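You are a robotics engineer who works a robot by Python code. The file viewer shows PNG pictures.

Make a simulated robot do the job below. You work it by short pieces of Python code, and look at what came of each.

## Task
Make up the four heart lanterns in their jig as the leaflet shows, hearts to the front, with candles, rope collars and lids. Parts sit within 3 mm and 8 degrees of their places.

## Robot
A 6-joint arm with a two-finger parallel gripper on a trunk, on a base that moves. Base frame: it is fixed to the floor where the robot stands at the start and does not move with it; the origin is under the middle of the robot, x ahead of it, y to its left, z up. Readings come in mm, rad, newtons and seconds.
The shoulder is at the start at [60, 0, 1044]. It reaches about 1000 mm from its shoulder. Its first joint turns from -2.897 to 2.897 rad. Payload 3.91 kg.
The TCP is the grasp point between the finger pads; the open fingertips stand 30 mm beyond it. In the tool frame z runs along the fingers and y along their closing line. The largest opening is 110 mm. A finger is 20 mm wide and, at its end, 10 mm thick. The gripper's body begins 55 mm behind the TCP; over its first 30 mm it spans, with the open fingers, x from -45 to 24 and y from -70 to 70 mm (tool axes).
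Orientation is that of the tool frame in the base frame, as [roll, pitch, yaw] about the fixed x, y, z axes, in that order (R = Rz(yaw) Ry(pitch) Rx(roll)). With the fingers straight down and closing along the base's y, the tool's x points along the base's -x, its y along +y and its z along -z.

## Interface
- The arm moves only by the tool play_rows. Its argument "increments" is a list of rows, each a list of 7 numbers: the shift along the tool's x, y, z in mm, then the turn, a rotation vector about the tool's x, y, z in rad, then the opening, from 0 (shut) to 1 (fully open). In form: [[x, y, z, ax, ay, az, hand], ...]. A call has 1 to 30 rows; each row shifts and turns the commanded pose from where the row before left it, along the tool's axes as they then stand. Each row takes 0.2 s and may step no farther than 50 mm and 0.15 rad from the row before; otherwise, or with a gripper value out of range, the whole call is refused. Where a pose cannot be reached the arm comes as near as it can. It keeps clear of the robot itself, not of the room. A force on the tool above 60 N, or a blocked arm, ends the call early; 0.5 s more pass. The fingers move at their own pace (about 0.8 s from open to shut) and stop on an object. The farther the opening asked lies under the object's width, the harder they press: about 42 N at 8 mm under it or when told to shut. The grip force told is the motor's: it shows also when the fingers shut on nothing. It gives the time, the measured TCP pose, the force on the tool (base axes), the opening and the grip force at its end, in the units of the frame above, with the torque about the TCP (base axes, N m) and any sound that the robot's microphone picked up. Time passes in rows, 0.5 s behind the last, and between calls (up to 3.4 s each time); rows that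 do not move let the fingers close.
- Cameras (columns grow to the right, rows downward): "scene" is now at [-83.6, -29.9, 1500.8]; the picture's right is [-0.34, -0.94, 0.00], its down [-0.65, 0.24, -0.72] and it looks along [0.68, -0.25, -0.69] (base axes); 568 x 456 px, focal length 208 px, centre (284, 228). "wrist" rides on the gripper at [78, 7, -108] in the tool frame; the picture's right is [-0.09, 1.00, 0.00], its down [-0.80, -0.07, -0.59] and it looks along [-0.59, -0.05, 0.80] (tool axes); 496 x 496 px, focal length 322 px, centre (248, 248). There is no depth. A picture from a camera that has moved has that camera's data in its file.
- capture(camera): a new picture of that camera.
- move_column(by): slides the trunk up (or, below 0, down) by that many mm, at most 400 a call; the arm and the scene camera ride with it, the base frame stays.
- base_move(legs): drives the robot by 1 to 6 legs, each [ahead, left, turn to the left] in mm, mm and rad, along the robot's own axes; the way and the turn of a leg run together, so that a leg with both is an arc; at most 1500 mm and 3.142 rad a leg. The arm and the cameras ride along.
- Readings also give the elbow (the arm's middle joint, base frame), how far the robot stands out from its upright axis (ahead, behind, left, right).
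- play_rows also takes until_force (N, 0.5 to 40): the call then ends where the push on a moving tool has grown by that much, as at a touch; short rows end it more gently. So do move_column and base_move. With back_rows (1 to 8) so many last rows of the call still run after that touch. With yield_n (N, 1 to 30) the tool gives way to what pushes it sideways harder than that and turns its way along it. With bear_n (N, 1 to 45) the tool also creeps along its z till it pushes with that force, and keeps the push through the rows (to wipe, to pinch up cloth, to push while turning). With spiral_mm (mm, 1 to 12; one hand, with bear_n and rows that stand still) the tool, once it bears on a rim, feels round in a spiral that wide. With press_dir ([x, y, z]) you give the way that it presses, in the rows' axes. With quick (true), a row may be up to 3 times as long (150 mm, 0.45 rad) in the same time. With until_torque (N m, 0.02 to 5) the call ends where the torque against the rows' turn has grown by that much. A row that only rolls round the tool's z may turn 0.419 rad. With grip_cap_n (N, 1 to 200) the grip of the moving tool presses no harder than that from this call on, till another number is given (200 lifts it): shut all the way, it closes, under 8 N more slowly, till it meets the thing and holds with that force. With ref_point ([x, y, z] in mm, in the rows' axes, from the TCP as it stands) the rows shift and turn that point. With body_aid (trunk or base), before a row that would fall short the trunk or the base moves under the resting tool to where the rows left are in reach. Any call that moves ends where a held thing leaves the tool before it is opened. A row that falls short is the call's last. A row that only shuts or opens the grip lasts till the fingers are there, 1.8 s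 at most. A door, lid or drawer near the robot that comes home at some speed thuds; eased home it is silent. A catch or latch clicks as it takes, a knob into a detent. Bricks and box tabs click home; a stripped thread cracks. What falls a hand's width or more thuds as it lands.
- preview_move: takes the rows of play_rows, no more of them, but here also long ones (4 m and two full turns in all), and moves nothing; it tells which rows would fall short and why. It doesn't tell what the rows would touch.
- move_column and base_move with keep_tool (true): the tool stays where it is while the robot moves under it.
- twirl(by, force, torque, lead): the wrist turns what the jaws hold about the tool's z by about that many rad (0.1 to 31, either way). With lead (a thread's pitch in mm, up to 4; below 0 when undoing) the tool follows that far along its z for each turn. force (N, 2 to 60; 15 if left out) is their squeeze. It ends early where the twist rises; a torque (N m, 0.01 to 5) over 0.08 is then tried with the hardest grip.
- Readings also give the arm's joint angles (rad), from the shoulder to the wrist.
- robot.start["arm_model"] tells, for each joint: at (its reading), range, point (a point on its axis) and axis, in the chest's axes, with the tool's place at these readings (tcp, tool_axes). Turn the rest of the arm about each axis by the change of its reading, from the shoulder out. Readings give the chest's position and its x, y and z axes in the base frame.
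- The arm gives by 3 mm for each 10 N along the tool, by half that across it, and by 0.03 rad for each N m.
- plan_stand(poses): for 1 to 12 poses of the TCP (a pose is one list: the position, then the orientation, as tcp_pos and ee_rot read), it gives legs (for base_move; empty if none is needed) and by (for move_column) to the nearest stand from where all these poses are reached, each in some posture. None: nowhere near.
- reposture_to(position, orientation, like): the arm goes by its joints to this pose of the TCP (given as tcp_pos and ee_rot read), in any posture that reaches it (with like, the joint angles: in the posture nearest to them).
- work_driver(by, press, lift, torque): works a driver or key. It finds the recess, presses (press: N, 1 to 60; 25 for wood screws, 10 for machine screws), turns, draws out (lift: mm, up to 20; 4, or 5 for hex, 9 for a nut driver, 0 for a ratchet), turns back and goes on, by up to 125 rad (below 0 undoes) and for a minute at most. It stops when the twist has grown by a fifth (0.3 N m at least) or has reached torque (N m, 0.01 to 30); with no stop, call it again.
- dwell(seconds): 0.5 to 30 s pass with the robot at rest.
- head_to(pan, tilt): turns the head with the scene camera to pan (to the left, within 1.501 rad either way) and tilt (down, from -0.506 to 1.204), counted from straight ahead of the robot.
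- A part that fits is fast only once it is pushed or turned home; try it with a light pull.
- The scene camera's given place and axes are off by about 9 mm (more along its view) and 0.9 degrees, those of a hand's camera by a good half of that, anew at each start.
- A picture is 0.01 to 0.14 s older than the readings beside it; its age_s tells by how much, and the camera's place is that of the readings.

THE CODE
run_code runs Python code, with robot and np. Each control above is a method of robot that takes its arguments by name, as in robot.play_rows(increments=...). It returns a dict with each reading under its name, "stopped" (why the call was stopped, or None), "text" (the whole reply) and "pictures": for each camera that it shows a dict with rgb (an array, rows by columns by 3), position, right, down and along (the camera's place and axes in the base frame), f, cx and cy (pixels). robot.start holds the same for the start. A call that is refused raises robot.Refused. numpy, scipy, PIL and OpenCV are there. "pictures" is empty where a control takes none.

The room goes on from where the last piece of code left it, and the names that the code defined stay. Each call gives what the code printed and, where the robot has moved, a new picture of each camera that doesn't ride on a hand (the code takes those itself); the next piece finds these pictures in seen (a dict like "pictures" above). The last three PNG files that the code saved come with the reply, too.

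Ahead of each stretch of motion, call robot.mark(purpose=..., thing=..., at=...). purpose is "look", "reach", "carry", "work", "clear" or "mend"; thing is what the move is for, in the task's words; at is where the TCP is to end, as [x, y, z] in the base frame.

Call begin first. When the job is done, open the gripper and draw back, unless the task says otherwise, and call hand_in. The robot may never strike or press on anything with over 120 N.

Request:
begin()

```text
The code runs in /workdir/runs/start0.
t: 0.0
tcp_pos: [388.2, 307.0, 1137.3]
ee_rot: [-3.139, 0.0, -3.141]
contact_force: [-0.7, -0.1, 0.3]
ft_torque: [-0.04, 0.01, 0.01]
opening: 110.0
gripper_force: 0.1
joint angles: [-0.897, 0.351, 0.0, 1.426, 0.0, 1.365, 0.897]
elbow: [122.7, 81.3, 1466.4]
trunk travel left (down, up): [-459.0, 81.0]
robot x, y, heading: [-1.4, -3.1, 0.001]
stands out: [438.0, 280.0, 399.0, 280.0]
chest position: [0.7, 0.6, 1043.5]
chest axes: [[1.0, 0.0, -0.0004], [0.0, 1.0, -0.0009], [0.0004, 0.0009, 1.0]]
head pan, tilt: [-0.349, 0.766]
at 0 s; pictures: scene
```

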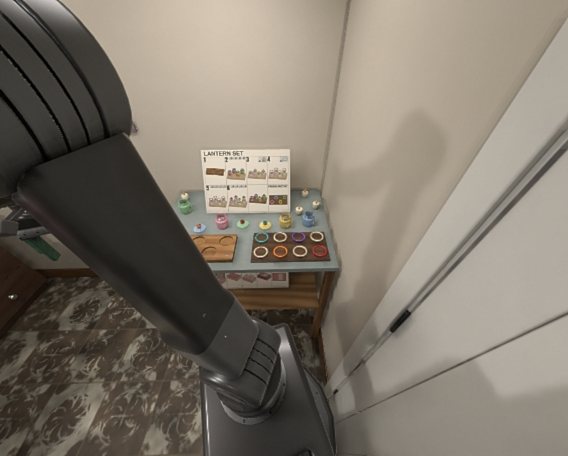

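```python
import numpy as np, cv2
from PIL import Image
print({k:v for k,v in robot.start.items() if k not in ('pictures',)})
s=robot.capture(camera='scene'); w=robot.capture(camera='wrist')
print(s.keys()); print(s['text'])
ps=s['pictures']['scene']; pw=w['pictures']['wrist']
print({k:v for k,v in ps.items() if k!='rgb'})
print({k:v for k,v in pw.items() if k!='rgb'})
def crop(p,x0,y0,x1,y1,sc,name):
    im=Image.fromarray(p['rgb'] if isinstance(p,dict) else p).crop((x0,y0,x1,y1)).resize((int((x1-x0)*sc),int((y1-y0)*sc)),Image.BICUBIC); im.save(name)
crop(ps,160,140,350,300,6,'a.png')
Image.fromarray(pw['rgb']).save('b.png')
```

```text
{'stopped': None, 'text': 't: 0.0\ntcp_pos: [388.2, 307.0, 1137.3]\nee_rot: [-3.139, 0.0, -3.141]\ncontact_force: [-0.7, -0.1, 0.3]\nft_torque: [-0.04, 0.01, 0.01]\nopening: 110.0\ngripper_force: 0.1\njoint angles: [-0.897, 0.351, 0.0, 1.426, 0.0, 1.365, 0.897]\nelbow: [122.7, 81.3, 1466.4]\ntrunk travel left (down, up): [-459.0, 81.0]\nrobot x, y, heading: [-1.4, -3.1, 0.001]\nstands out: [438.0, 280.0, 399.0, 280.0]\nchest position: [0.7, 0.6, 1043.5]\nchest axes: [[1.0, 0.0, -0.0004], [0.0, 1.0, -0.0009], [0.0004, 0.0009, 1.0]]\nhead pan, tilt: [-0.349, 0.766]', 't': 0.0, 'tcp_pos': [388.2, 307.0, 1137.3], 'ee_rot': [-3.139, 0.0, -3.141], 'contact_force': [-0.7, -0.1, 0.3], 'ft_torque': [-0.04, 0.01, 0.01], 'opening': 110.0, 'gripper_force': 0.1, 'joint angles': [-0.897, 0.351, 0.0, 1.426, 0.0, 1.365, 0.897], 'elbow': [122.7, 81.3, 1466.4], 'trunk travel left (down, up)': [-459.0, 81.0], 'robot x, y, heading': [-1.4, -3.1, 0.001], 'stands out': [438.0, 280.0, 399.0, 280.0], 'chest position': [0.7, 0.6, 1043.5], 'chest axes': [[1.0, 0.0, -0.0004], [0.0, 1.0, -0.0009], [0.0004, 0.0009, 1.0]], 'head pan, tilt': [-0.349, 0.766], 'arm_model':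 {'at': [-0.89745, 0.35133, 0.0, 1.42593, 0.0, 1.36432, 0.89745], 'range': [[-2.86234, 2.86234], [-1.46608, 2.05949], [0.0, 0.0], [0.03491, 2.6529], [-2.86234, 2.86234], [-2.00713, 2.00713], [-3.00197, 3.00197]], 'point': [[59.7, -0.8, -179.9], [59.6, -1.0, 0.1], [87.3, 33.6, 121.3], [122.5, 77.6, 421.2], [186.4, 157.8, 348.7], [386.7, 304.6, 298.7], [386.8, 304.6, 228.7]], 'axis': [[0.0004, 0.0009, -1.0], [-0.7818, 0.6235, 0.0003], [0.0, 0.0, 0.0], [-0.7818, 0.6235, 0.0003], [0.6104, 0.7654, -0.2041], [-0.7818, 0.6235, 0.0003], [0.0004, 0.0009, -1.0]], 'slides': [False, False, False, False, False, False, False], 'tcp': [386.8, 304.8, 93.7], 'tool_axes': [[-1.0, -0.0001, -0.0004], [-0.0001, 1.0, 0.0009], [0.0004, 0.0009, -1.0]]}}
dict_keys(['stopped', 'text', 'taken', 'pictures'])
taken
{'position': array([ -83.6,  -29.9, 1500.8]), 'right': array([-0.3427, -0.9394,  0.001 ]), 'down': array([-0.6511,  0.2367, -0.7211]), 'along': array([ 0.6772, -0.2478, -0.6928]), 'f': 208.0, 'cx': 284.0, 'cy': 228.0, 'age_s': 0.045}
{'position': array([ 309. ,  314.6, 1245.5]), 'right': array([ 0.0887,  0.996 , -0.0015]), 'down': array([ 0.8004, -0.0703,  0.5954]), 'along': array([ 0.5929, -0.0541, -0.8035]), 'f': 321.7, 'cx': 248.0, 'cy': 248.0, 'age_s': 0.041}
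at 0 s; pictures: a.png, b.png
```

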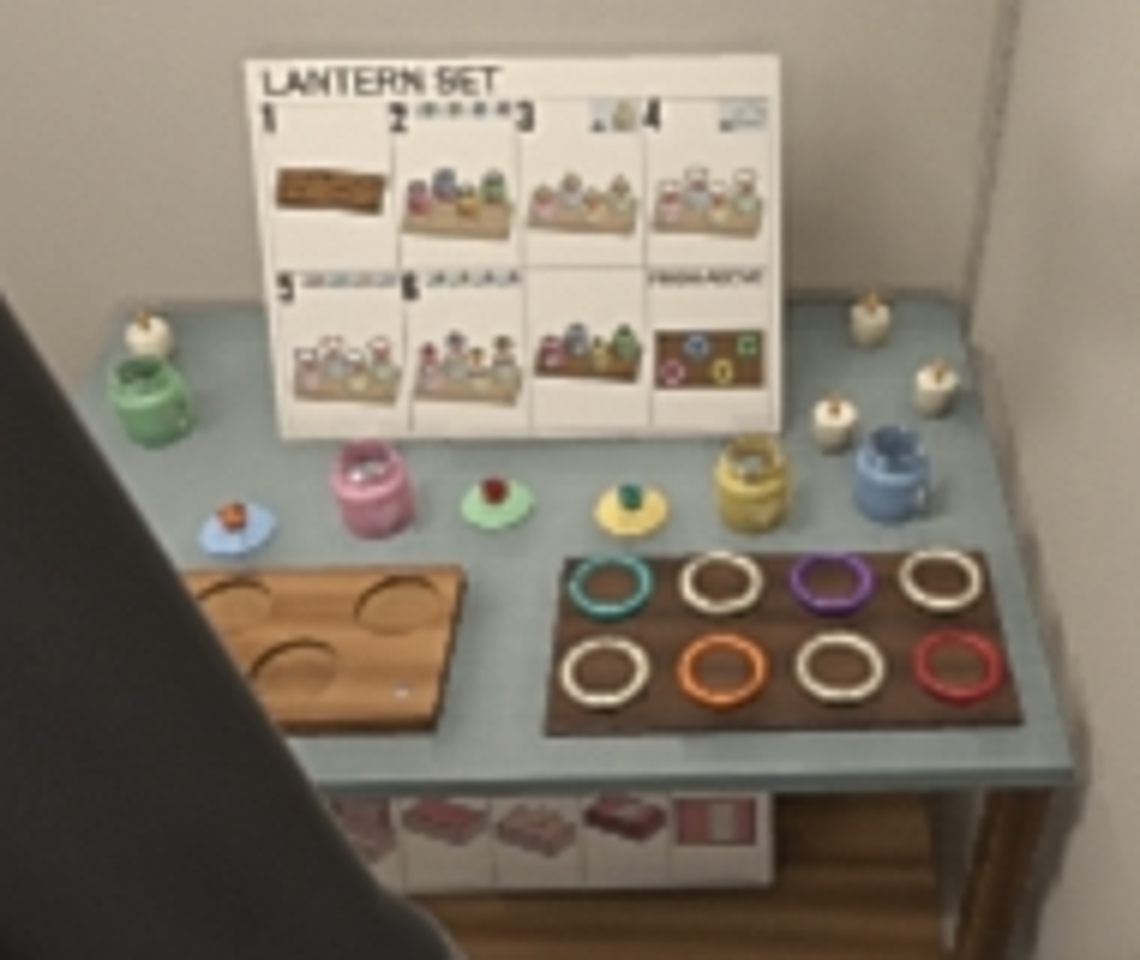

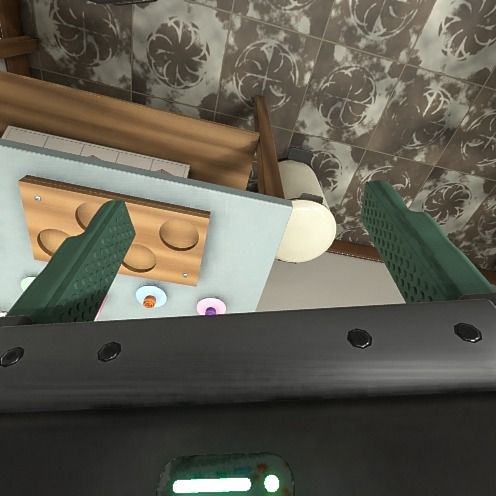

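```python
from scipy.spatial.transform import Rotation as Rot
def ray(p,u,v):
    d=np.array(p['along'])+np.array(p['right'])*(u-p['cx'])/p['f']+np.array(p['down'])*(v-p['cy'])/p['f']
    return np.array(p['position'],float), d/np.linalg.norm(d)
def onz(p,u,v,z):
    o,d=ray(p,u,v); return o+d*(z-o[2])/d[2]
def proj(p,X):
    X=np.array(X,float)-p['position']; z=X@p['along']
    return np.stack([p['cx']+p['f']*(X@p['right'])/z, p['cy']+p['f']*(X@p['down'])/z],-1)
def tri(obs):
    A=np.zeros((3,3)); b=np.zeros(3); rs=[ray(*o) for o in obs]
    for o,d in rs:
        M=np.eye(3)-np.outer(d,d); A+=M; b+=M@o
    X=np.linalg.solve(A,b)
    return X,[np.linalg.norm(np.cross(X-o,d)) for o,d in rs]
S=lambda a,b:(160+a/6,140+b/6)
print(tri([(ps,*S(236,530)),(pw,151,297)]))
print(tri([(ps,*S(402,690)),(pw,38,199)]))
print(tri([(ps,*S(436,722)),(pw,19,180)]))
crop(pw,0,100,330,330,4,'b.png')
crop(ps,195,145,295,220,12,'a.png')
```

```text
(array([710.95603488, 101.01821342, 826.76491471]), [np.float64(1.8381416947957103), np.float64(1.8381416947958205)])
(array([493.45564153,   3.24009734, 842.42708071]), [np.float64(1.9676356578834377), np.float64(1.9676356578836096)])
(array([465.69701006, -13.67654581, 835.32850038]), [np.float64(2.770447139840613), np.float64(2.7704471398405994)])
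at 0 s; pictures: b.png, a.png
```

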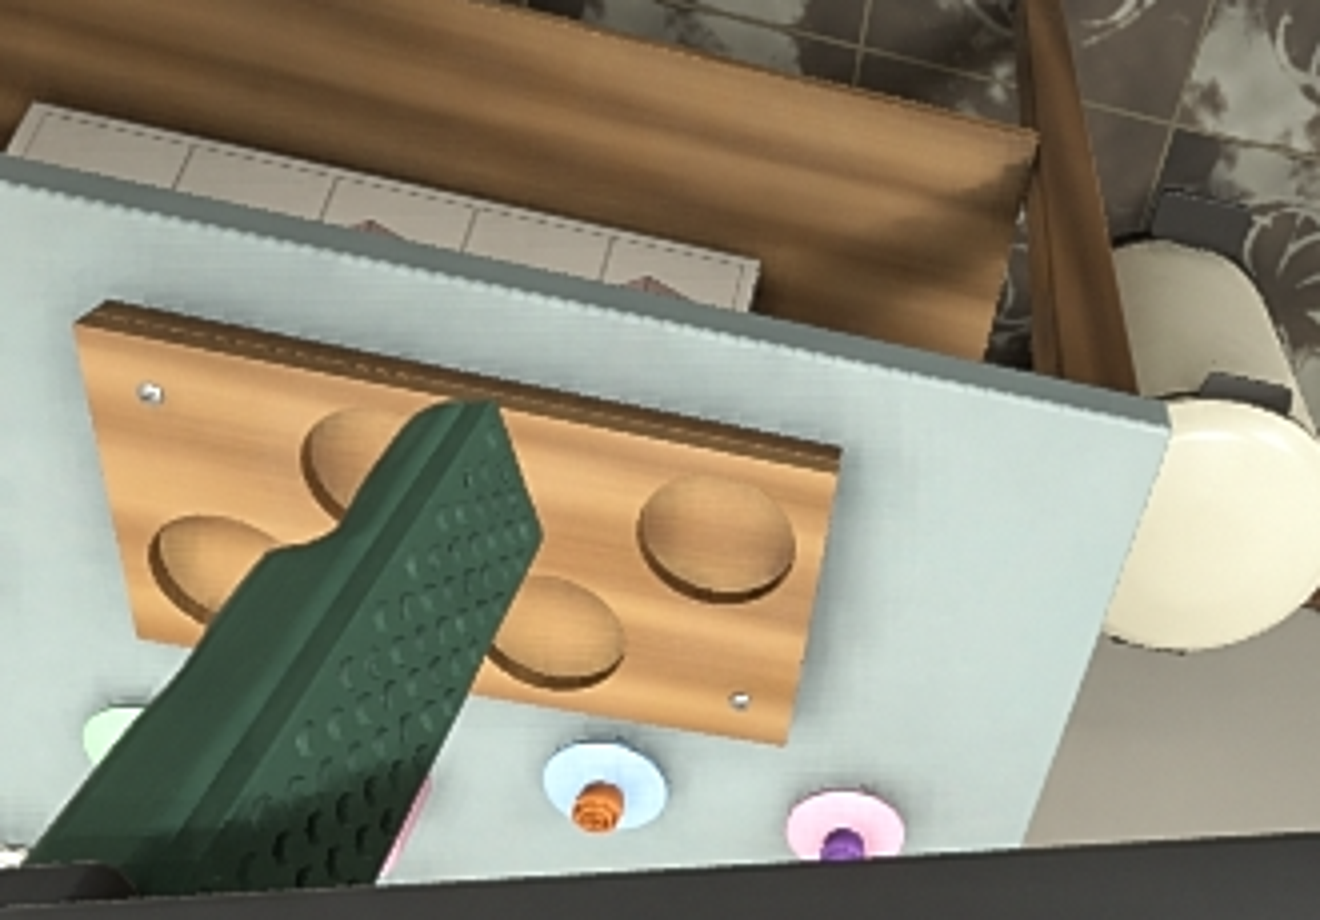

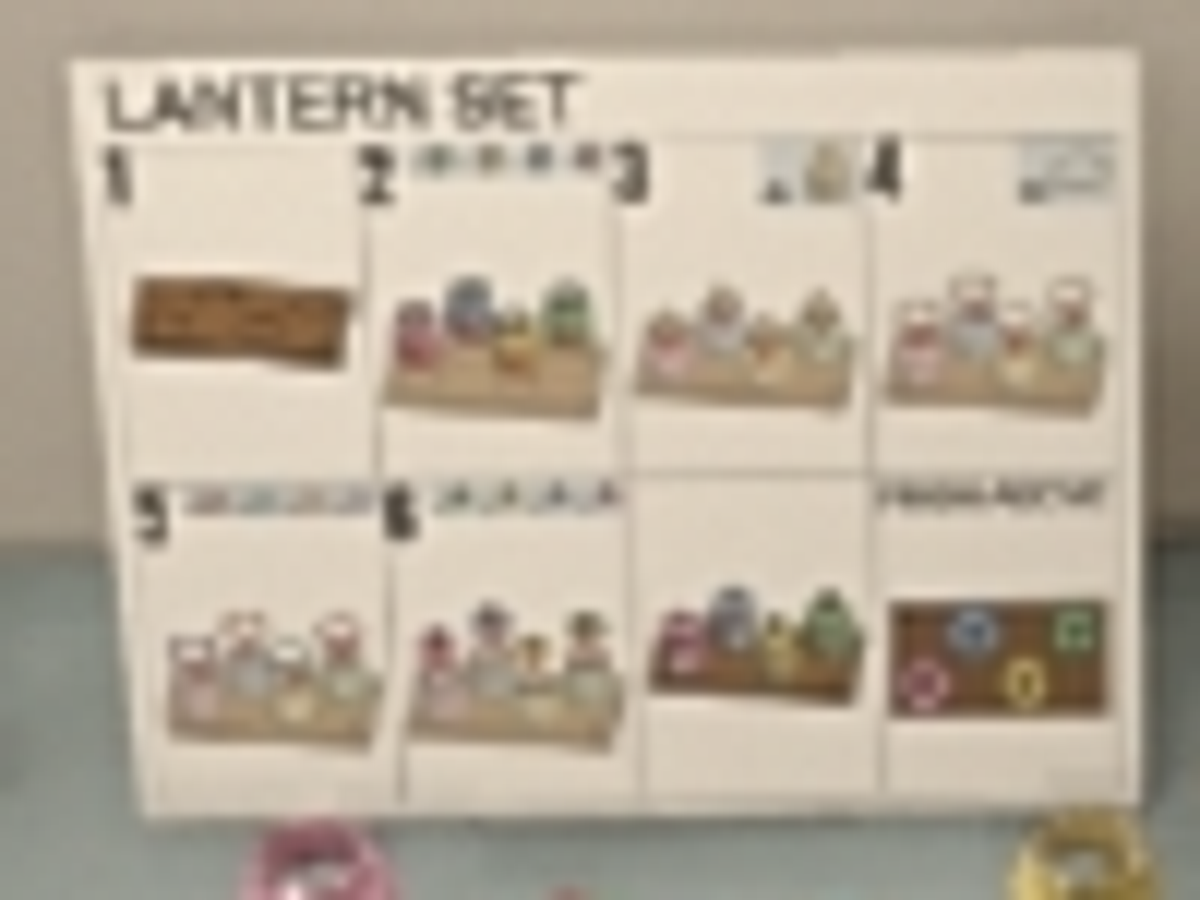

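```python
zt=822
for n,(a,b,h) in dict(tFR=(1075,768,0),tBR=(955,293,0),tBL=(120,300,0),lfBL=(282,437,0),lfBR=(778,432,0),green=(152,420,10),pink=(374,512,10),yellow=(752,510,10),blue=(890,498,10),
  c1=(149,340,15),c2=(870,325,15),c3=(936,392,15),c4=(834,425,15),lblue=(236,530,5),lgreen=(497,506,5),lyel=(631,510,5),
  rteal=(611,586,10),rw1=(720,582,10),rpur=(832,582,10),rw2=(940,580,10),rw3=(604,672,10),ror=(722,669,10),rw4=(840,667,10),rred=(958,665,10),
  hBR=(400,604,15),hFR=(295,668,15),hBL=(230,603,15)).items():
    print(n,onz(ps,*S(a,b),zt+h).round())
for n,(a,b,h) in dict(tFL=(1168,432,0),lpink=(846,830,5),hFL=(716,535,15),jFR=(77,323,15),jFL=(838,470,15),jBL=(787,743,15),jBR=(138,637,15)).items():
    print(n,onz(pw,a/4,100+b/4,zt+h).round())
for z in (1000,1050,1100): print(onz(ps,*S(246,60),z).round(),onz(ps,*S(780,54),z).round())
```

```text
tFR [ 293. -399.  822.]
tBR [ 821. -580.  822.]
tBL [1086.  186.  822.]
lfBL [819.  58. 822.]
lfBR [ 681. -340.  822.]
green [866. 158. 832.]
pink [686.  -3. 832.]
yellow [ 587. -282.  832.]
blue [ 563. -390.  832.]
c1 [982. 157. 837.]
c2 [ 780. -470.  837.]
c3 [ 668. -482.  837.]
c4 [ 657. -381.  837.]
lblue [708. 101. 827.]
lgreen [666. -95. 827.]
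lyel [ 625. -194.  827.]
rteal [ 546. -156.  832.]
rw1 [ 522. -233.  832.]
rpur [ 494. -311.  832.]
rw2 [ 468. -387.  832.]
rw3 [ 468. -129.  832.]
ror [ 443. -207.  832.]
rw4 [ 417. -284.  832.]
rred [ 390. -362.  832.]
hBR [576.  -7. 837.]
hFR [540.  70. 837.]
hBL [619. 108. 837.]
tFL [553. 358. 822.]
lpink [750. 206. 827.]
hFL [574. 184. 837.]
jFR [469. -15. 837.]
jFL [550. 235. 837.]
jBL [684. 191. 837.]
jBR [603. -60. 837.]
[1170.   15. 1000.] [1010. -466. 1000.]
[1045.   11. 1050.] [ 901. -422. 1050.]
[ 919.    6. 1100.] [ 792. -379. 1100.]
at 0 s; pictures: none, as the robot has not moved
```

```python
th=-0.331
A=np.array([np.cos(th),np.sin(th),0]); L=np.array([-np.sin(th),np.cos(th),0]); Z=np.array([0,0,1.])
al=lambda X:np.array([X@A,X@L,X[2]]).round(1)
crop(ps,180,250,420,456,5,'a.png')
for uv in [(322,345),(330,385),(335,400)]: print(uv,al(onz(ps,*uv,0)))
for z in (0,200,300): print(al(onz(pw,110,3,z)),onz(pw,110,3,z))
print('shelf', al(onz(pw,1036/4,100+132/4,500)), al(onz(pw,1036/4,100+132/4,450)),al(onz(pw,1036/4,100+132/4,550)))
print('leg foot',al(onz(pw,260,97,0)), al(onz(ps,314,337,0)))
def Rdown(yaw,pitch=0.):
    # fingers down, camera on the robot's side; yaw = heading of -x tool; pitch>0 tips the fingers ahead
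    R0=np.array([[-1,0,0],[0,1,0],[0,0,-1.]])
    return Rot.from_euler('z',yaw).as_matrix()@Rot.from_euler('y',-pitch).as_matrix()@R0
def pose6(p,R): return list(map(float,p))+list(map(float,Rot.from_matrix(R).as_euler('xyz')))
P=[pose6([982,157,870],Rdown(th)),pose6([780,-470,870],Rdown(th)),pose6([390,-362,860],Rdown(th)),pose6([468,-129,860],Rdown(th)),pose6([574,184,950],Rdown(th))]
print(robot.plan_stand(poses=P)['text'])
print(robot.plan_stand(poses=[P[0]]+P[3:])['text'])
print(robot.plan_stand(poses=P[1:])['text'])
crop(pw,0,0,496,200,2.5,'b.png')
```

```text
(322, 345) [ 378.8 -315.1    0. ]
(330, 385) [ 166.  -329.8    0. ]
(335, 400) [  97.8 -345.7    0. ]
[276.5 -20.8   0. ] [ 254.7527658  -109.53814751    0.        ]
[262.6  46.4 200. ] [263.46368257 -41.43085766 200.        ]
[255.7  80.1 300. ] [267.81914096  -7.37721274 300.        ]
shelf [403.7 475.3 500. ] [418.  480.5 450. ] [389.3 470.1 550. ]
leg foot [423.8 497.8   0. ] [ 428.7 -268.6    0. ]
legs: [[375.0, 0.0, 0.0]]
by: -200.0
legs: [[300.0, 75.0, 0.0]]
by: -100.0
legs: [[375.0, 0.0, 0.0]]
by: -200.0
at 0 s; pictures: scene, a.png, b.png
```

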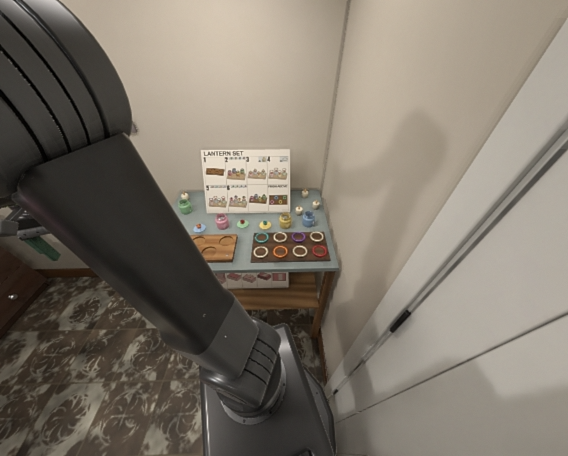

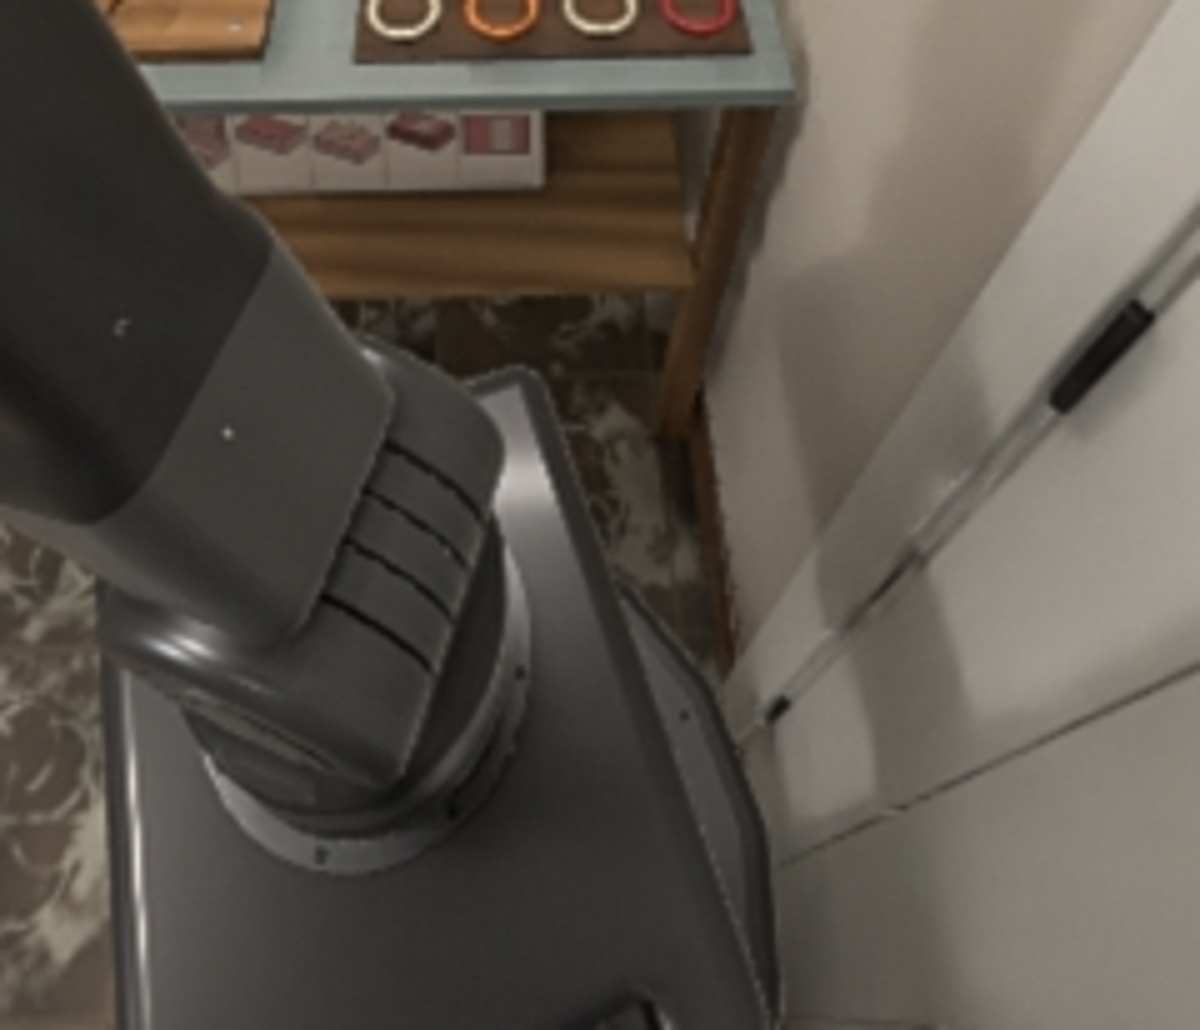

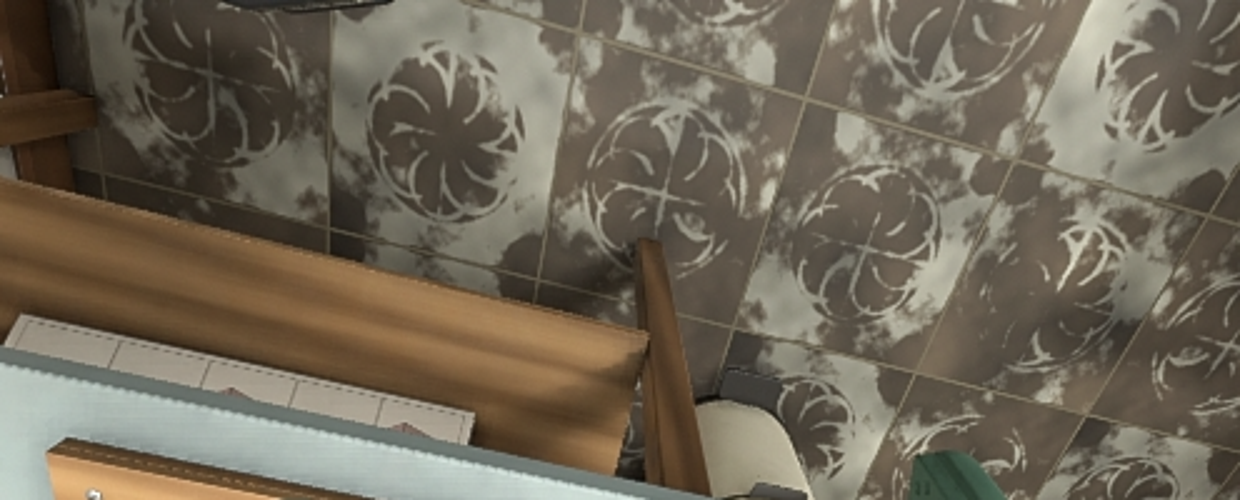

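```python
st=robot.start
def Rof(r): return Rot.from_euler('xyz',r['ee_rot']).as_matrix()
def row_between(p0,R0,p1,R1,g):
    return list(map(float,R0.T@(np.array(p1)-p0)))+list(map(float,Rot.from_matrix(R0.T@R1).as_rotvec()))+[float(g)]
p0=np.array(st['tcp_pos']); R0=Rof(st)
for d in (680,720,750,780):
    p1=np.array([60+d,0,860.])
    print(d,robot.preview_move(increments=[row_between(p0,R0,p1,Rdown(0),1)])['text'])
for d in (220,260,300):
    p1=np.array([60+d,0,860.])
    print(d,robot.preview_move(increments=[row_between(p0,R0,p1,Rdown(0),1)])['text'])
for z in (800,830,864): print(onz(ps,286,324.4,z).round(), onz(ps,200,370,z).round())
```

```text
680 every row is in reach
720 every row is in reach
750 every row is in reach
780 every row is in reach
220 every row is in reach
260 every row is in reach
300 every row is in reach
[ 170. -130.  800.] [136. 143. 800.]
[ 159. -126.  830.] [126. 136. 830.]
[ 147. -121.  864.] [116. 128. 864.]
at 0 s; pictures: scene
```

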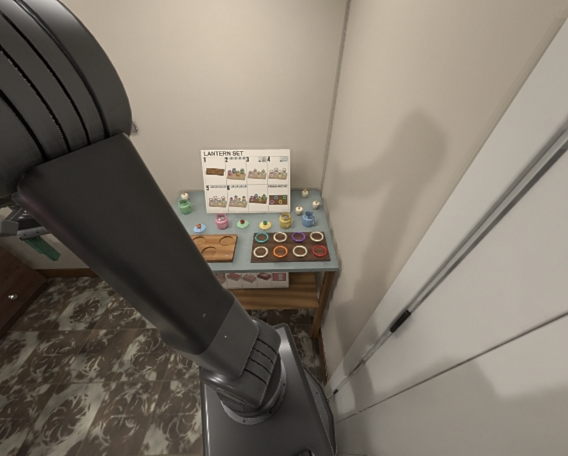

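```python
for uv in [(305,367),(321,388),(333,416),(335.5,450)]:
    print(uv,[ (z,round(float(np.hypot(*onz(ps,*uv,z)[:2])))) for z in (0,100,200,300,400)])
# shelf front edge: must lie on a ~ 415
for z in (350,400,450,500): print(z, al(onz(ps,180+690/5,250+288/5,z)), al(onz(ps,180+340/5,250+297/5,z)), al(onz(pw,644/2.5,333/2.5,z)), al(onz(pw,0,180/2.5,z)))
```

```text
(305, 367) [(0, 322), (100, 299), (200, 276), (300, 253), (400, 231)]
(321, 388) [(0, 315), (100, 295), (200, 275), (300, 256), (400, 236)]
(333, 416) [(0, 324), (100, 305), (200, 287), (300, 269), (400, 251)]
(335.5, 450) [(0, 324), (100, 308), (200, 291), (300, 274), (400, 258)]
350 [ 468.6 -261.   350. ] [465.4 137.6 350. ] [448.1 487.3 350. ] [ 457.1 -167.9  350. ]
400 [ 445.3 -252.1  400. ] [442.2 129.2 400. ] [433.7 482.3 400. ] [ 442.2 -136.3  400. ]
450 [ 421.9 -243.1  450. ] [418.9 120.8 450. ] [419.3 477.3 450. ] [ 427.3 -104.7  450. ]
500 [ 398.5 -234.2  500. ] [395.7 112.4 500. ] [404.9 472.3 500. ] [412.4 -73.1 500. ]
at 0 s; pictures: none, as the robot has not moved
```

```python
tgt=170*A+125*L
d=tgt[:2]-np.array([-1.4,-3.1]); wv=th-0.001
V=np.array([[np.sin(wv)/wv,-(1-np.cos(wv))/wv],[(1-np.cos(wv))/wv,np.sin(wv)/wv]])
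leg=np.linalg.solve(V,d); print(leg)
robot.mark(purpose='reach',thing='table with the lantern set',at=list(map(float,tgt+388*A+307*L+1137*Z)))
r=robot.base_move(legs=[[float(leg[0]),float(leg[1]),float(wv)]])
print(r['text'])
LOG=[]
def snap(tag,r):
    p=robot.capture(camera='wrist')['pictures']['wrist']
    LOG.append(dict(tag=tag,p=p,tcp=np.array(r['tcp_pos']),R=Rof(r),r=r))
    return p
pw1=snap('w1',r)
ps1=robot.capture(camera='scene')['pictures']['scene']
Image.fromarray(pw1['rgb']).resize((992,992),Image.BICUBIC).save('b.png')
```

```text
[189.96240974  99.12272931]
t: 2.0
tcp_pos: [672.5, 228.8, 1136.5]
ee_rot: [-3.14, -0.002, 2.811]
contact_force: [-0.5, -0.9, 1.5]
ft_torque: [0.03, 0.0, 0.02]
opening: 110.0
gripper_force: 0.1
joint angles: [-0.897, 0.353, 0.0, 1.426, 0.0, 1.365, 0.897]
elbow: [347.3, 102.2, 1462.7]
trunk travel left (down, up): [-459.0, 81.0]
robot x, y, heading: [205.1, 66.3, -0.336]
stands out: [438.0, 280.0, 399.0, 280.0]
chest position: [207.1, 66.6, 1044.3]
chest axes: [[0.9455, -0.3257, -0.0005], [0.3257, 0.9455, -0.001], [0.0008, 0.0008, 1.0]]
head pan, tilt: [-0.349, 0.766]
at 2 s; pictures: scene, b.png
```

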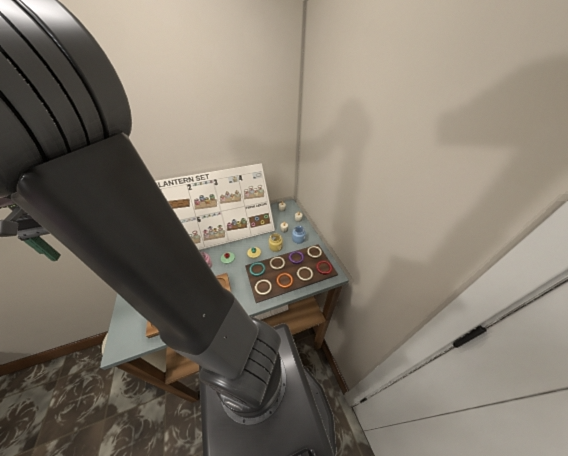

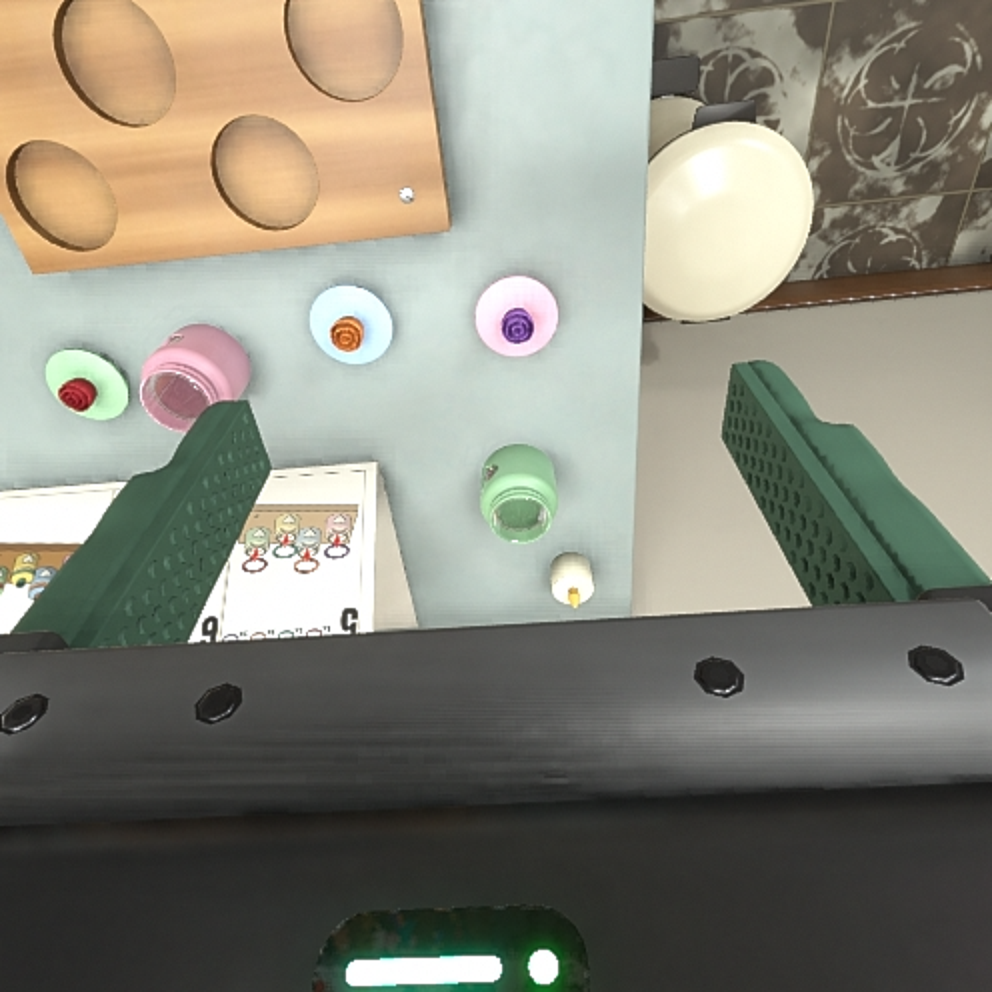

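```python
from scipy.spatial.transform import Slerp
def T(a,l,z): return a*A+l*L+z*Z
CUR=dict(r=r,p=np.array(r['tcp_pos']),R=Rof(r),g=1.0)
def blend(pts,rad,n=12):
    pts=[np.array(p,float) for p in pts]; out=[pts[0]]; idx=[0]
    for i in range(1,len(pts)-1):
        a,b,c=pts[i-1],pts[i],pts[i+1]
        la=np.linalg.norm(b-a); lc=np.linalg.norm(c-b)
        ra=min(rad,la*(0.5 if i>1 else 0.6)); rc=min(rad,lc*(0.5 if i<len(pts)-2 else 0.6))
        p0=b+(a-b)/max(la,1e-9)*ra; p2=b+(c-b)/max(lc,1e-9)*rc
        for k,t in enumerate(np.linspace(0,1,n+1)):
            out.append((1-t)**2*p0+2*t*(1-t)*b+t*t*p2)
            if k==n//2: idx.append(len(out)-1)
    out.append(pts[-1]); idx.append(len(out)-1)
    return np.array(out),idx
def plan(wps,vmax=45.,wmax=0.13,rad=40.,v0=10.,v1=8.,acc=14.,start=None):
    """wps: list of (pos,R or None,grip or None); smooth rows from the commanded pose"""
    p0,R0,g0=start if start else (CUR['p'],CUR['R'],CUR['g'])
    Ps=[p0];Rs=[R0];Gs=[g0]
    for p,R,g in wps:
        Ps.append(np.array(p,float)); Rs.append(Rs[-1] if R is None else R); Gs.append(Gs[-1] if g is None else g)
    pts,idx=blend(Ps,rad)
    s=np.r_[0,np.cumsum(np.linalg.norm(np.diff(pts,axis=0),axis=1)+1e-6)]
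    sk=s[idx]
    sl=Slerp(sk,Rot.from_matrix(Rs))
    ss=np.linspace(0,s[-1],801); ss[-1]=sk[-1]
    PP=np.stack([np.interp(ss,s,pts[:,k]) for k in range(3)],1); RR=sl(ss); GG=np.interp(ss,sk,Gs)
    dm=np.maximum(np.linalg.norm(np.diff(PP,axis=0),axis=1),(RR[:-1].inv()*RR[1:]).magnitude()*vmax/wmax)+1e-9
    m=np.r_[0,np.cumsum(dm)]; mm=(m[1:]+m[:-1])/2
    v=np.minimum(vmax,np.minimum(np.sqrt(v0**2+2*acc*mm),np.sqrt(v1**2+2*acc*(m[-1]-mm))))
    t=np.r_[0,np.cumsum(dm/v)]; n=max(1,int(np.ceil(t[-1])))
    sq=np.clip(np.interp(np.linspace(0,t[-1],n+1)[1:],t,ss),0,sk[-1])
    rows=[];p,R=p0,R0
    for q in sq:
        pn=np.array([np.interp(q,s,pts[:,k]) for k in range(3)]); Rn=sl(q).as_matrix()
        rows.append(row_between(p,R,pn,Rn,np.interp(q,sk,Gs))); p,R=pn,Rn
    return rows,(p,R,Gs[-1])
def run(rows,end,show=True,**kw):
    assert len(rows)<=30,len(rows)
    r=robot.play_rows(increments=rows,**kw)
    pm=np.array(r['tcp_pos']); Rm=Rof(r)
    e=pm-end[0]; er=Rot.from_matrix(Rm@end[1].T).as_rotvec()
    if r['stopped']: CUR.update(p=pm,R=Rm,g=end[2],r=r)
    else: CUR.update(p=end[0],R=end[1],g=end[2],r=r)
    if show: print('n',len(rows),'t',r['t'],'tcp(al)',al(pm),'err',al(e),er.round(4),'F',r['contact_force'],'open',r['opening'],'gf',r['gripper_force'],'stop',r['stopped'], [l for l in r['text'].split('\n') if 'ound' in l or 'heard' in l])
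    return r
def go(wps,pv=True,runkw={},**kw):
    rows,end=plan(wps,**kw)
    if pv:
        t=robot.preview_move(increments=rows)['text']
        if t!='every row is in reach': print('PREVIEW',t); return None
    return run(rows,end,**runkw)
def big(p,name,rot=True,sc=2,h=330):
    im=Image.fromarray(p['rgb'][:h]).resize((496*sc,h*sc),Image.BICUBIC)
    (im.rotate(180) if rot else im).save(name)
tp=T(655,115,1055)
robot.mark(purpose='look',thing='leaflet',at=list(map(float,tp)))
r=go([(tp,Rdown(th,np.radians(40)),1.0)])
print(r['text'], r['pictures'].keys())
pw2=snap('w2',r); big(pw2,'a.png',sc=3)
```

```text
n 10 t 4.5 tcp(al) [ 653.4  114.5 1054.4] err [-1.6 -0.5 -0.6] [-0.0008  0.0015 -0.0026] F [-0.1, 1.2, -0.7] open 110.0 gf 0.1 stop None []
t: 4.5
tcp_pos: [655.1, -104.1, 1054.4]
ee_rot: [-3.14, 0.697, 2.809]
contact_force: [-0.1, 1.2, -0.7]
ft_torque: [0.02, -0.01, 0.02]
opening: 110.0
gripper_force: 0.1
joint angles: [-0.106, 0.208, 0.0, 2.175, -0.82, 0.096, 0.899]
elbow: [301.3, 37.0, 1474.9]
joints allow a turn about the tool's z of: [2.269, -4.189]
trunk travel left (down, up): [-459.0, 81.0]
robot x, y, heading: [205.3, 66.4, -0.336]
stands out: [507.0, 280.0, 280.0, 280.0]
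chest position: [204.8, 64.4, 1044.3]
chest axes: [[0.9455, -0.3256, -0.0002], [0.3256, 0.9455, 0.0], [0.0002, 0.0, 1.0]]
head pan, tilt: [-0.349, 0.766] dict_keys([])
at 5 s; pictures: scene, a.png
```

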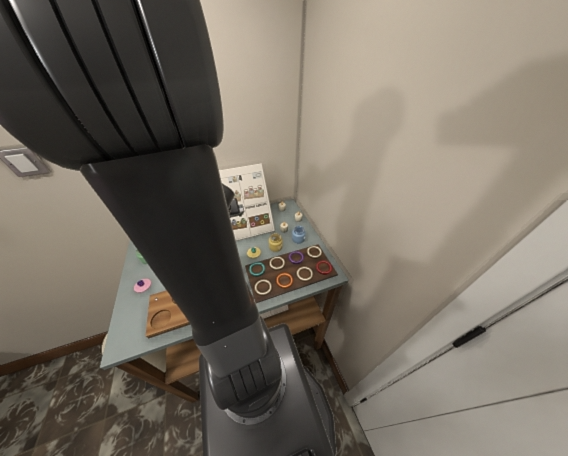

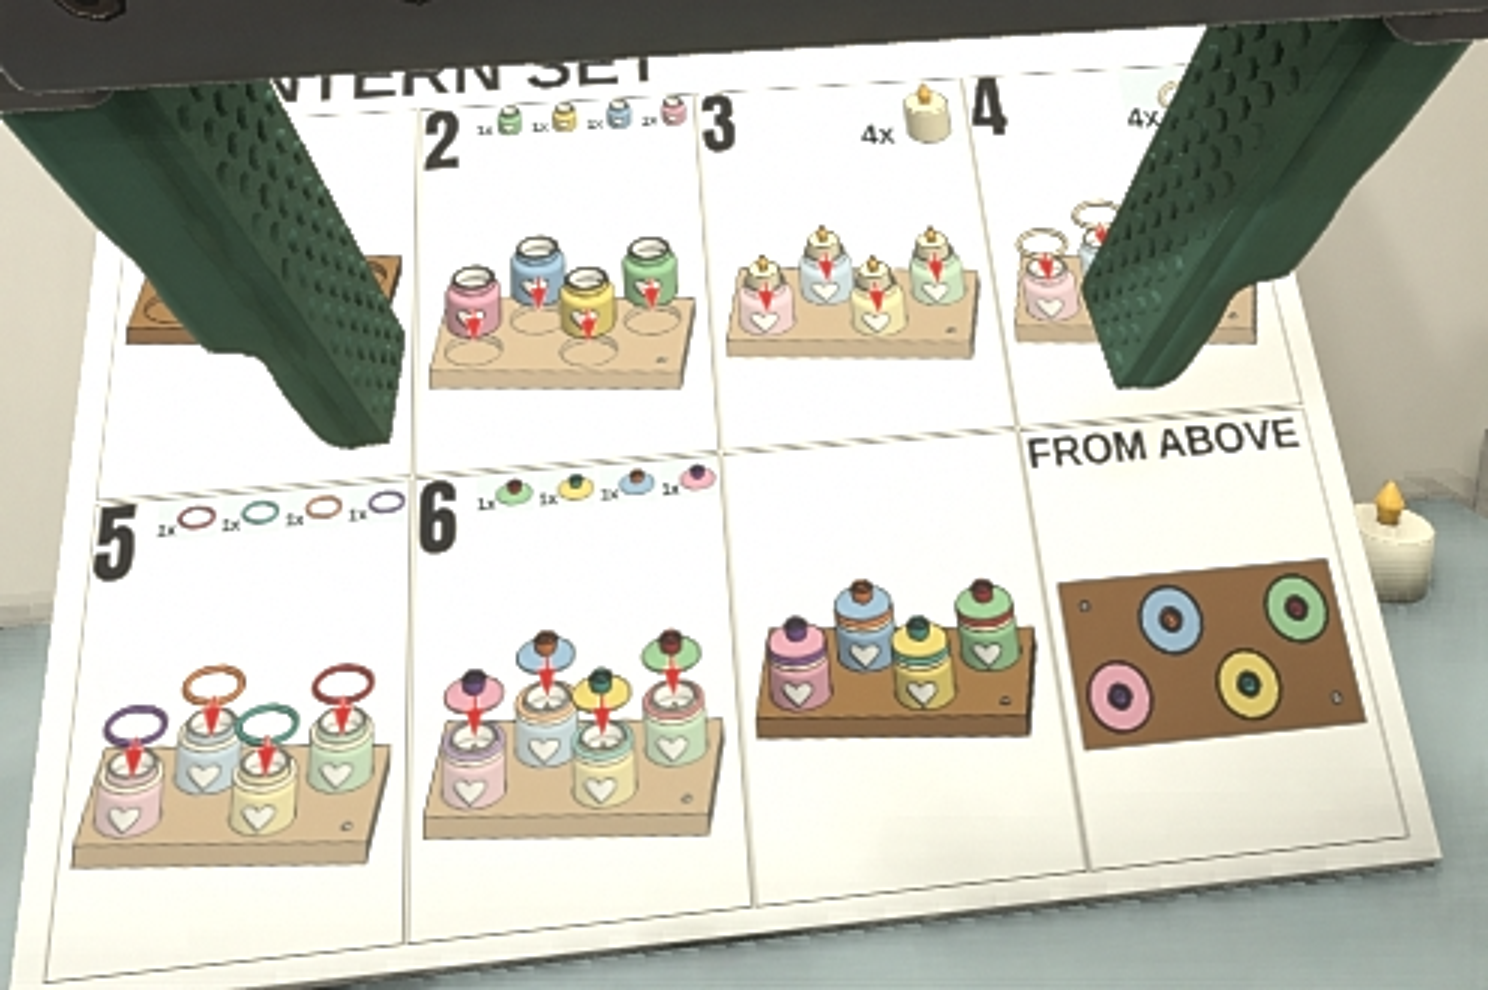

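```python
im=np.ascontiguousarray(pw2['rgb'][::-1,::-1])
crop(im,15,366,255,466,6,'a.png')
crop(im,245,316,496,426,6,'b.png')
im1=np.ascontiguousarray(pw1['rgb'][::-1,::-1])
crop(im1,180,180,480,370,5,'c.png')
```

```text
at 5 s; pictures: a.png, b.png, c.png
```

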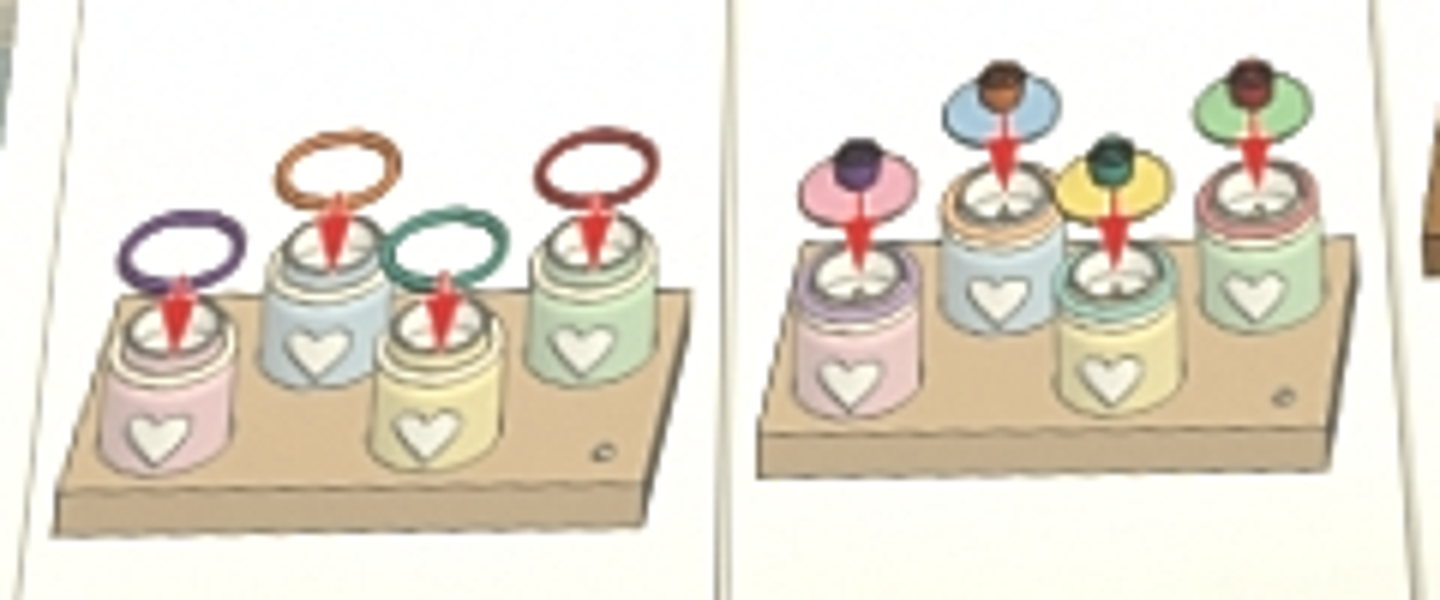

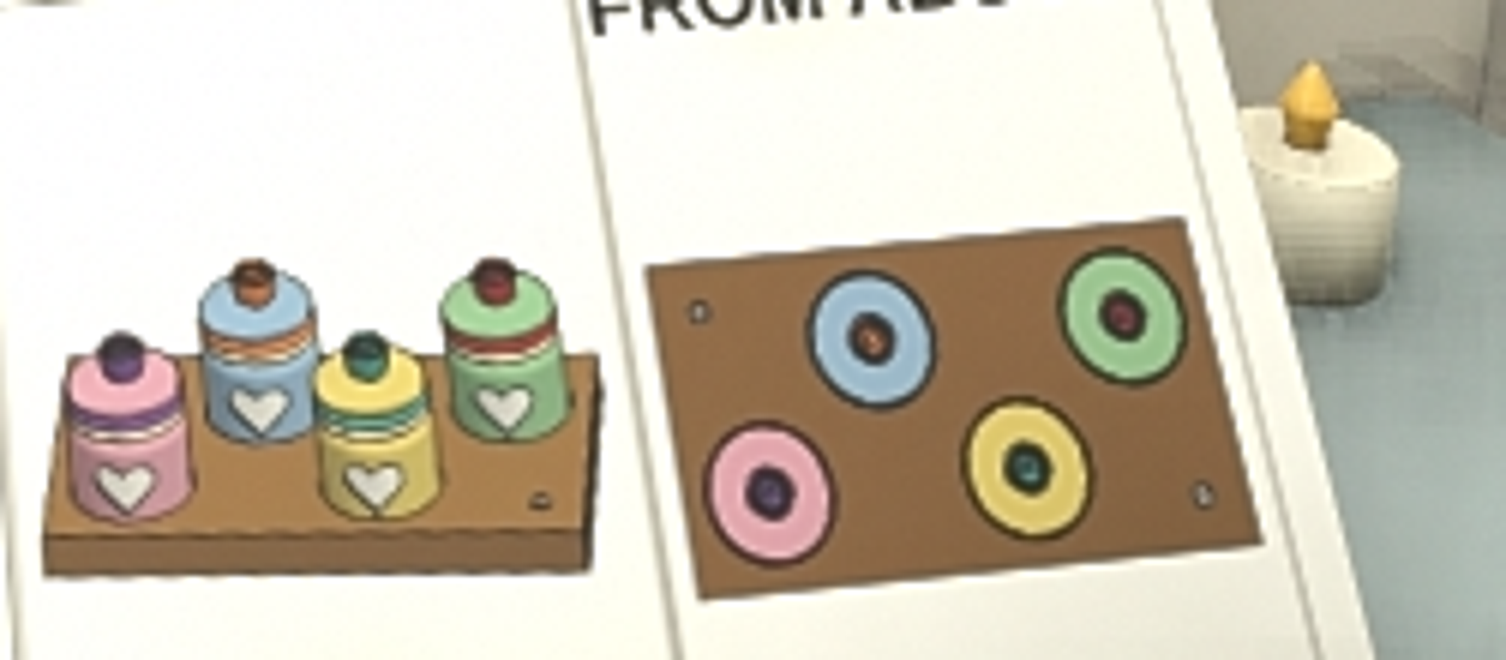

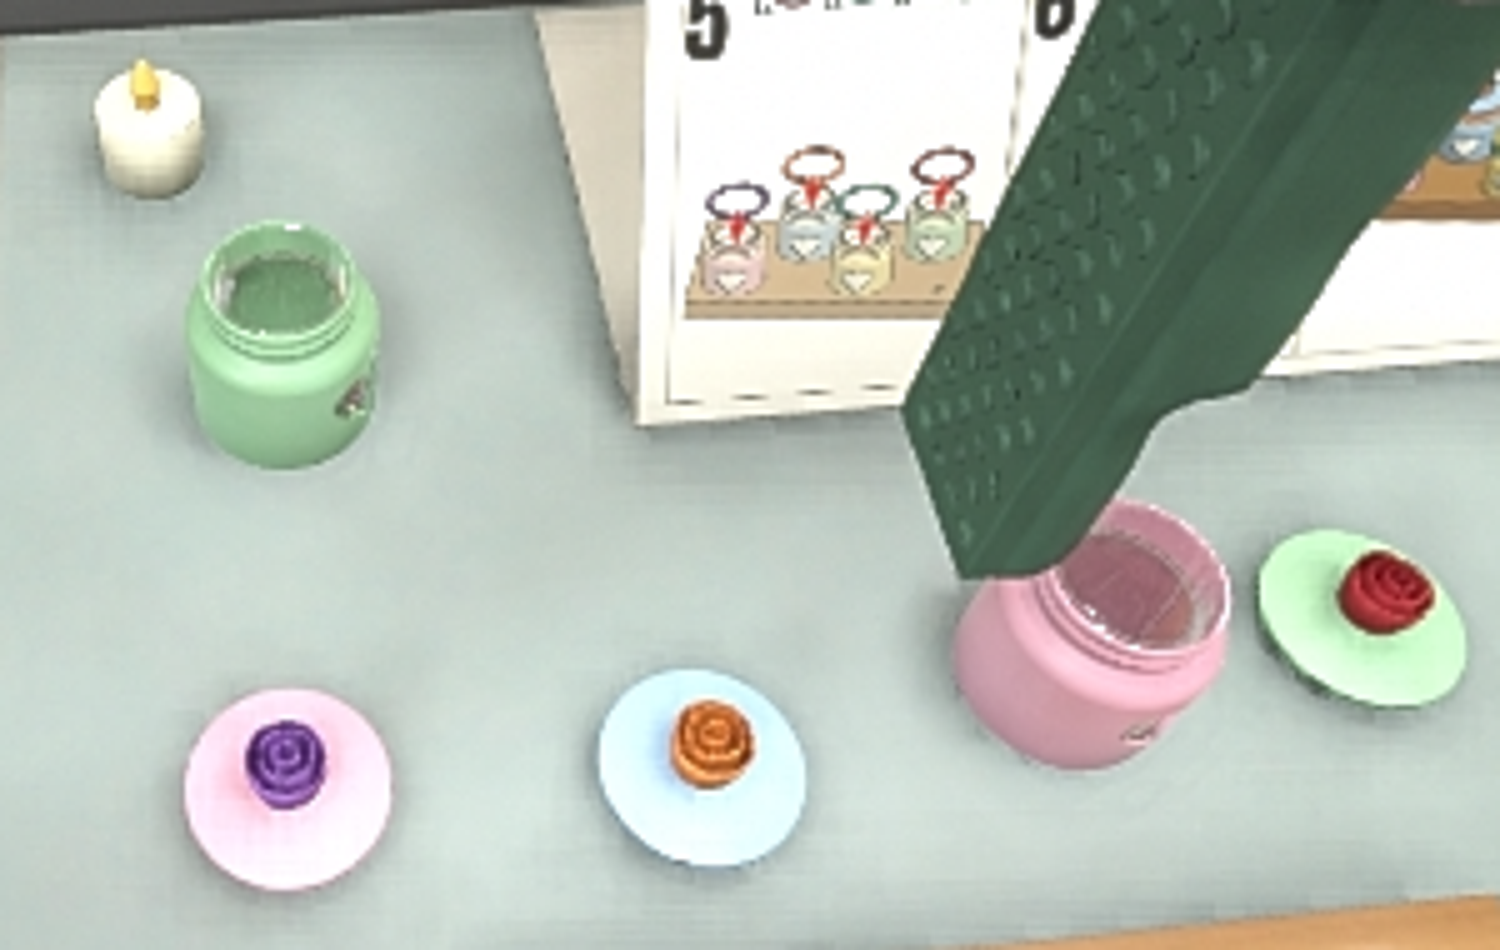

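```python
from scipy.optimize import least_squares
from scipy.ndimage import map_coordinates, gaussian_filter
LOG.insert(0,dict(tag='w0',p=pw,tcp=np.array(st['tcp_pos']),R=Rof(st),r=st))
V={e['tag']:e for e in LOG}
for e in LOG:
    p=e['p']; Rc=np.stack([p['right'],p['down'],p['along']],1)
    print(e['tag'],(e['R'].T@(p['position']-e['tcp'])).round(2),(e['R'].T@Rc).round(4).T.tolist())
MT=np.stack([A,L,Z],1)   # table->base
CAL=np.zeros(6)
def cam(tag,cal=None,dv=None):
    """calibrated camera in the table frame"""
    cal=CAL if cal is None else cal
    e=V[tag]; p=e['p']; Rc=np.stack([p['right'],p['down'],p['along']],1)
    U,_,Vt=np.linalg.svd(Rc); Rc=U@Vt
    pos=p['position']+e['R']@cal[:3]; Rc=Rc@Rot.from_rotvec(cal[3:6]).as_matrix()
    pos=MT.T@pos; Rc=MT.T@Rc
    if dv is not None:
        t=MT.T@e['tcp']; dR=Rot.from_rotvec(dv[3:]).as_matrix(); pos=t+dR@(pos-t)+dv[:3]; Rc=dR@Rc
    return dict(position=pos,right=Rc[:,0],down=Rc[:,1],along=Rc[:,2],f=p['f'],cx=p['cx'],cy=p['cy'],rgb=p['rgb'])
def backz(c,uv,z):
    uv=np.atleast_2d(uv); d=c['along']+np.outer((uv[:,0]-c['cx'])/c['f'],c['right'])+np.outer((uv[:,1]-c['cy'])/c['f'],c['down'])
    return c['position']+d*((z-c['position'][2])/d[:,2])[:,None]
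def circ(a,l,z,r,t=None):
    t=np.linspace(0,2*np.pi,90,endpoint=False) if t is None else t
    return np.stack([a+r*np.cos(t),l+r*np.sin(t),np.full_like(t,z)],1)
def overlay(c,curves,box,sc,name,rot=True,pts=[]):
    x0,y0,x1,y1=box
    im=np.array(Image.fromarray(c['rgb']).crop(box).resize((int((x1-x0)*sc),int((y1-y0)*sc)),Image.BICUBIC))
    for cv in curves:
        q=(proj(c,cv)-[x0,y0])*sc-0.5
        for u in q: cv2.circle(im,(int(round(u[0])),int(round(u[1]))),1,(255,0,0),-1)
    for P in pts:
        for u in (np.atleast_2d(P)-[x0,y0])*sc-0.5: cv2.circle(im,(int(round(u[0])),int(round(u[1]))),1,(0,0,255),-1)
    im=Image.fromarray(im); (im.rotate(180) if rot else im).save(name)
c0,c1,c2=cam('w0'),cam('w1'),cam('w2')
print('screw BL',tri([(c0,740/4,100+700/4),(c1,406/2,194/2)]))
print('jBL',tri([(c0,787/4,100+743/4),(c1,450/2,231/2)]))
print('jBR',tri([(c0,138/4,100+637/4),(c1,33/2,273/2)]))
print('lid blue',tri([(c0,606/4,100+785/4),(c1,351/2,324/2)]))
print('lf BL',tri([(c1,376/2,462/2),(c2,496-10/3,-2)]))
for z in (875,885,895): print(backz(c1,[260.2,260],z))
print(backz(c1,[496-180-285/5,496-180-467/5],822))
```

```text
w0 [  79.2     7.37 -108.22] [[-0.0893, 0.9959, -0.0011], [-0.8004, -0.0723, -0.5952], [-0.5929, -0.0524, 0.8036]]
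w1 [  80.22    6.84 -108.15] [[-0.0892, 0.996, -0.0005], [-0.8002, -0.0718, -0.5953], [-0.5929, -0.0527, 0.8035]]
w2 [  78.14    7.27 -109.77] [[-0.0864, 0.9962, -0.0028], [-0.8013, -0.0711, -0.594], [-0.5919, -0.049, 0.8046]]
screw BL (array([556.58347665, 381.84892747, 845.38456843]), [np.float64(1.0855359264161495), np.float64(1.0855359264159408)])
jBL (array([579.78746141, 404.14243113, 841.49082975]), [np.float64(0.9155163765607807), np.float64(0.9155163765606488)])
jBR (array([580.73954877, 145.30758901, 845.31753823]), [np.float64(1.1049264166244832), np.float64(1.1049264166246313)])
lid blue (array([635.59613664, 329.03784887, 830.41945108]), [np.float64(1.2483873858061931), np.float64(1.248387385806167)])
lf BL (array([745.48686062, 325.41441665, 834.3961399 ]), [np.float64(2.041970107342705), np.float64(2.0419701073424563)])
[[776.8283991  433.11155432 875.        ]]
[[768.84568008 433.34951919 885.        ]]
[[760.86296106 433.58748406 895.        ]]
[[745.34614085 434.89865944 822.        ]]
at 5 s; pictures: none, as the robot has not moved
```

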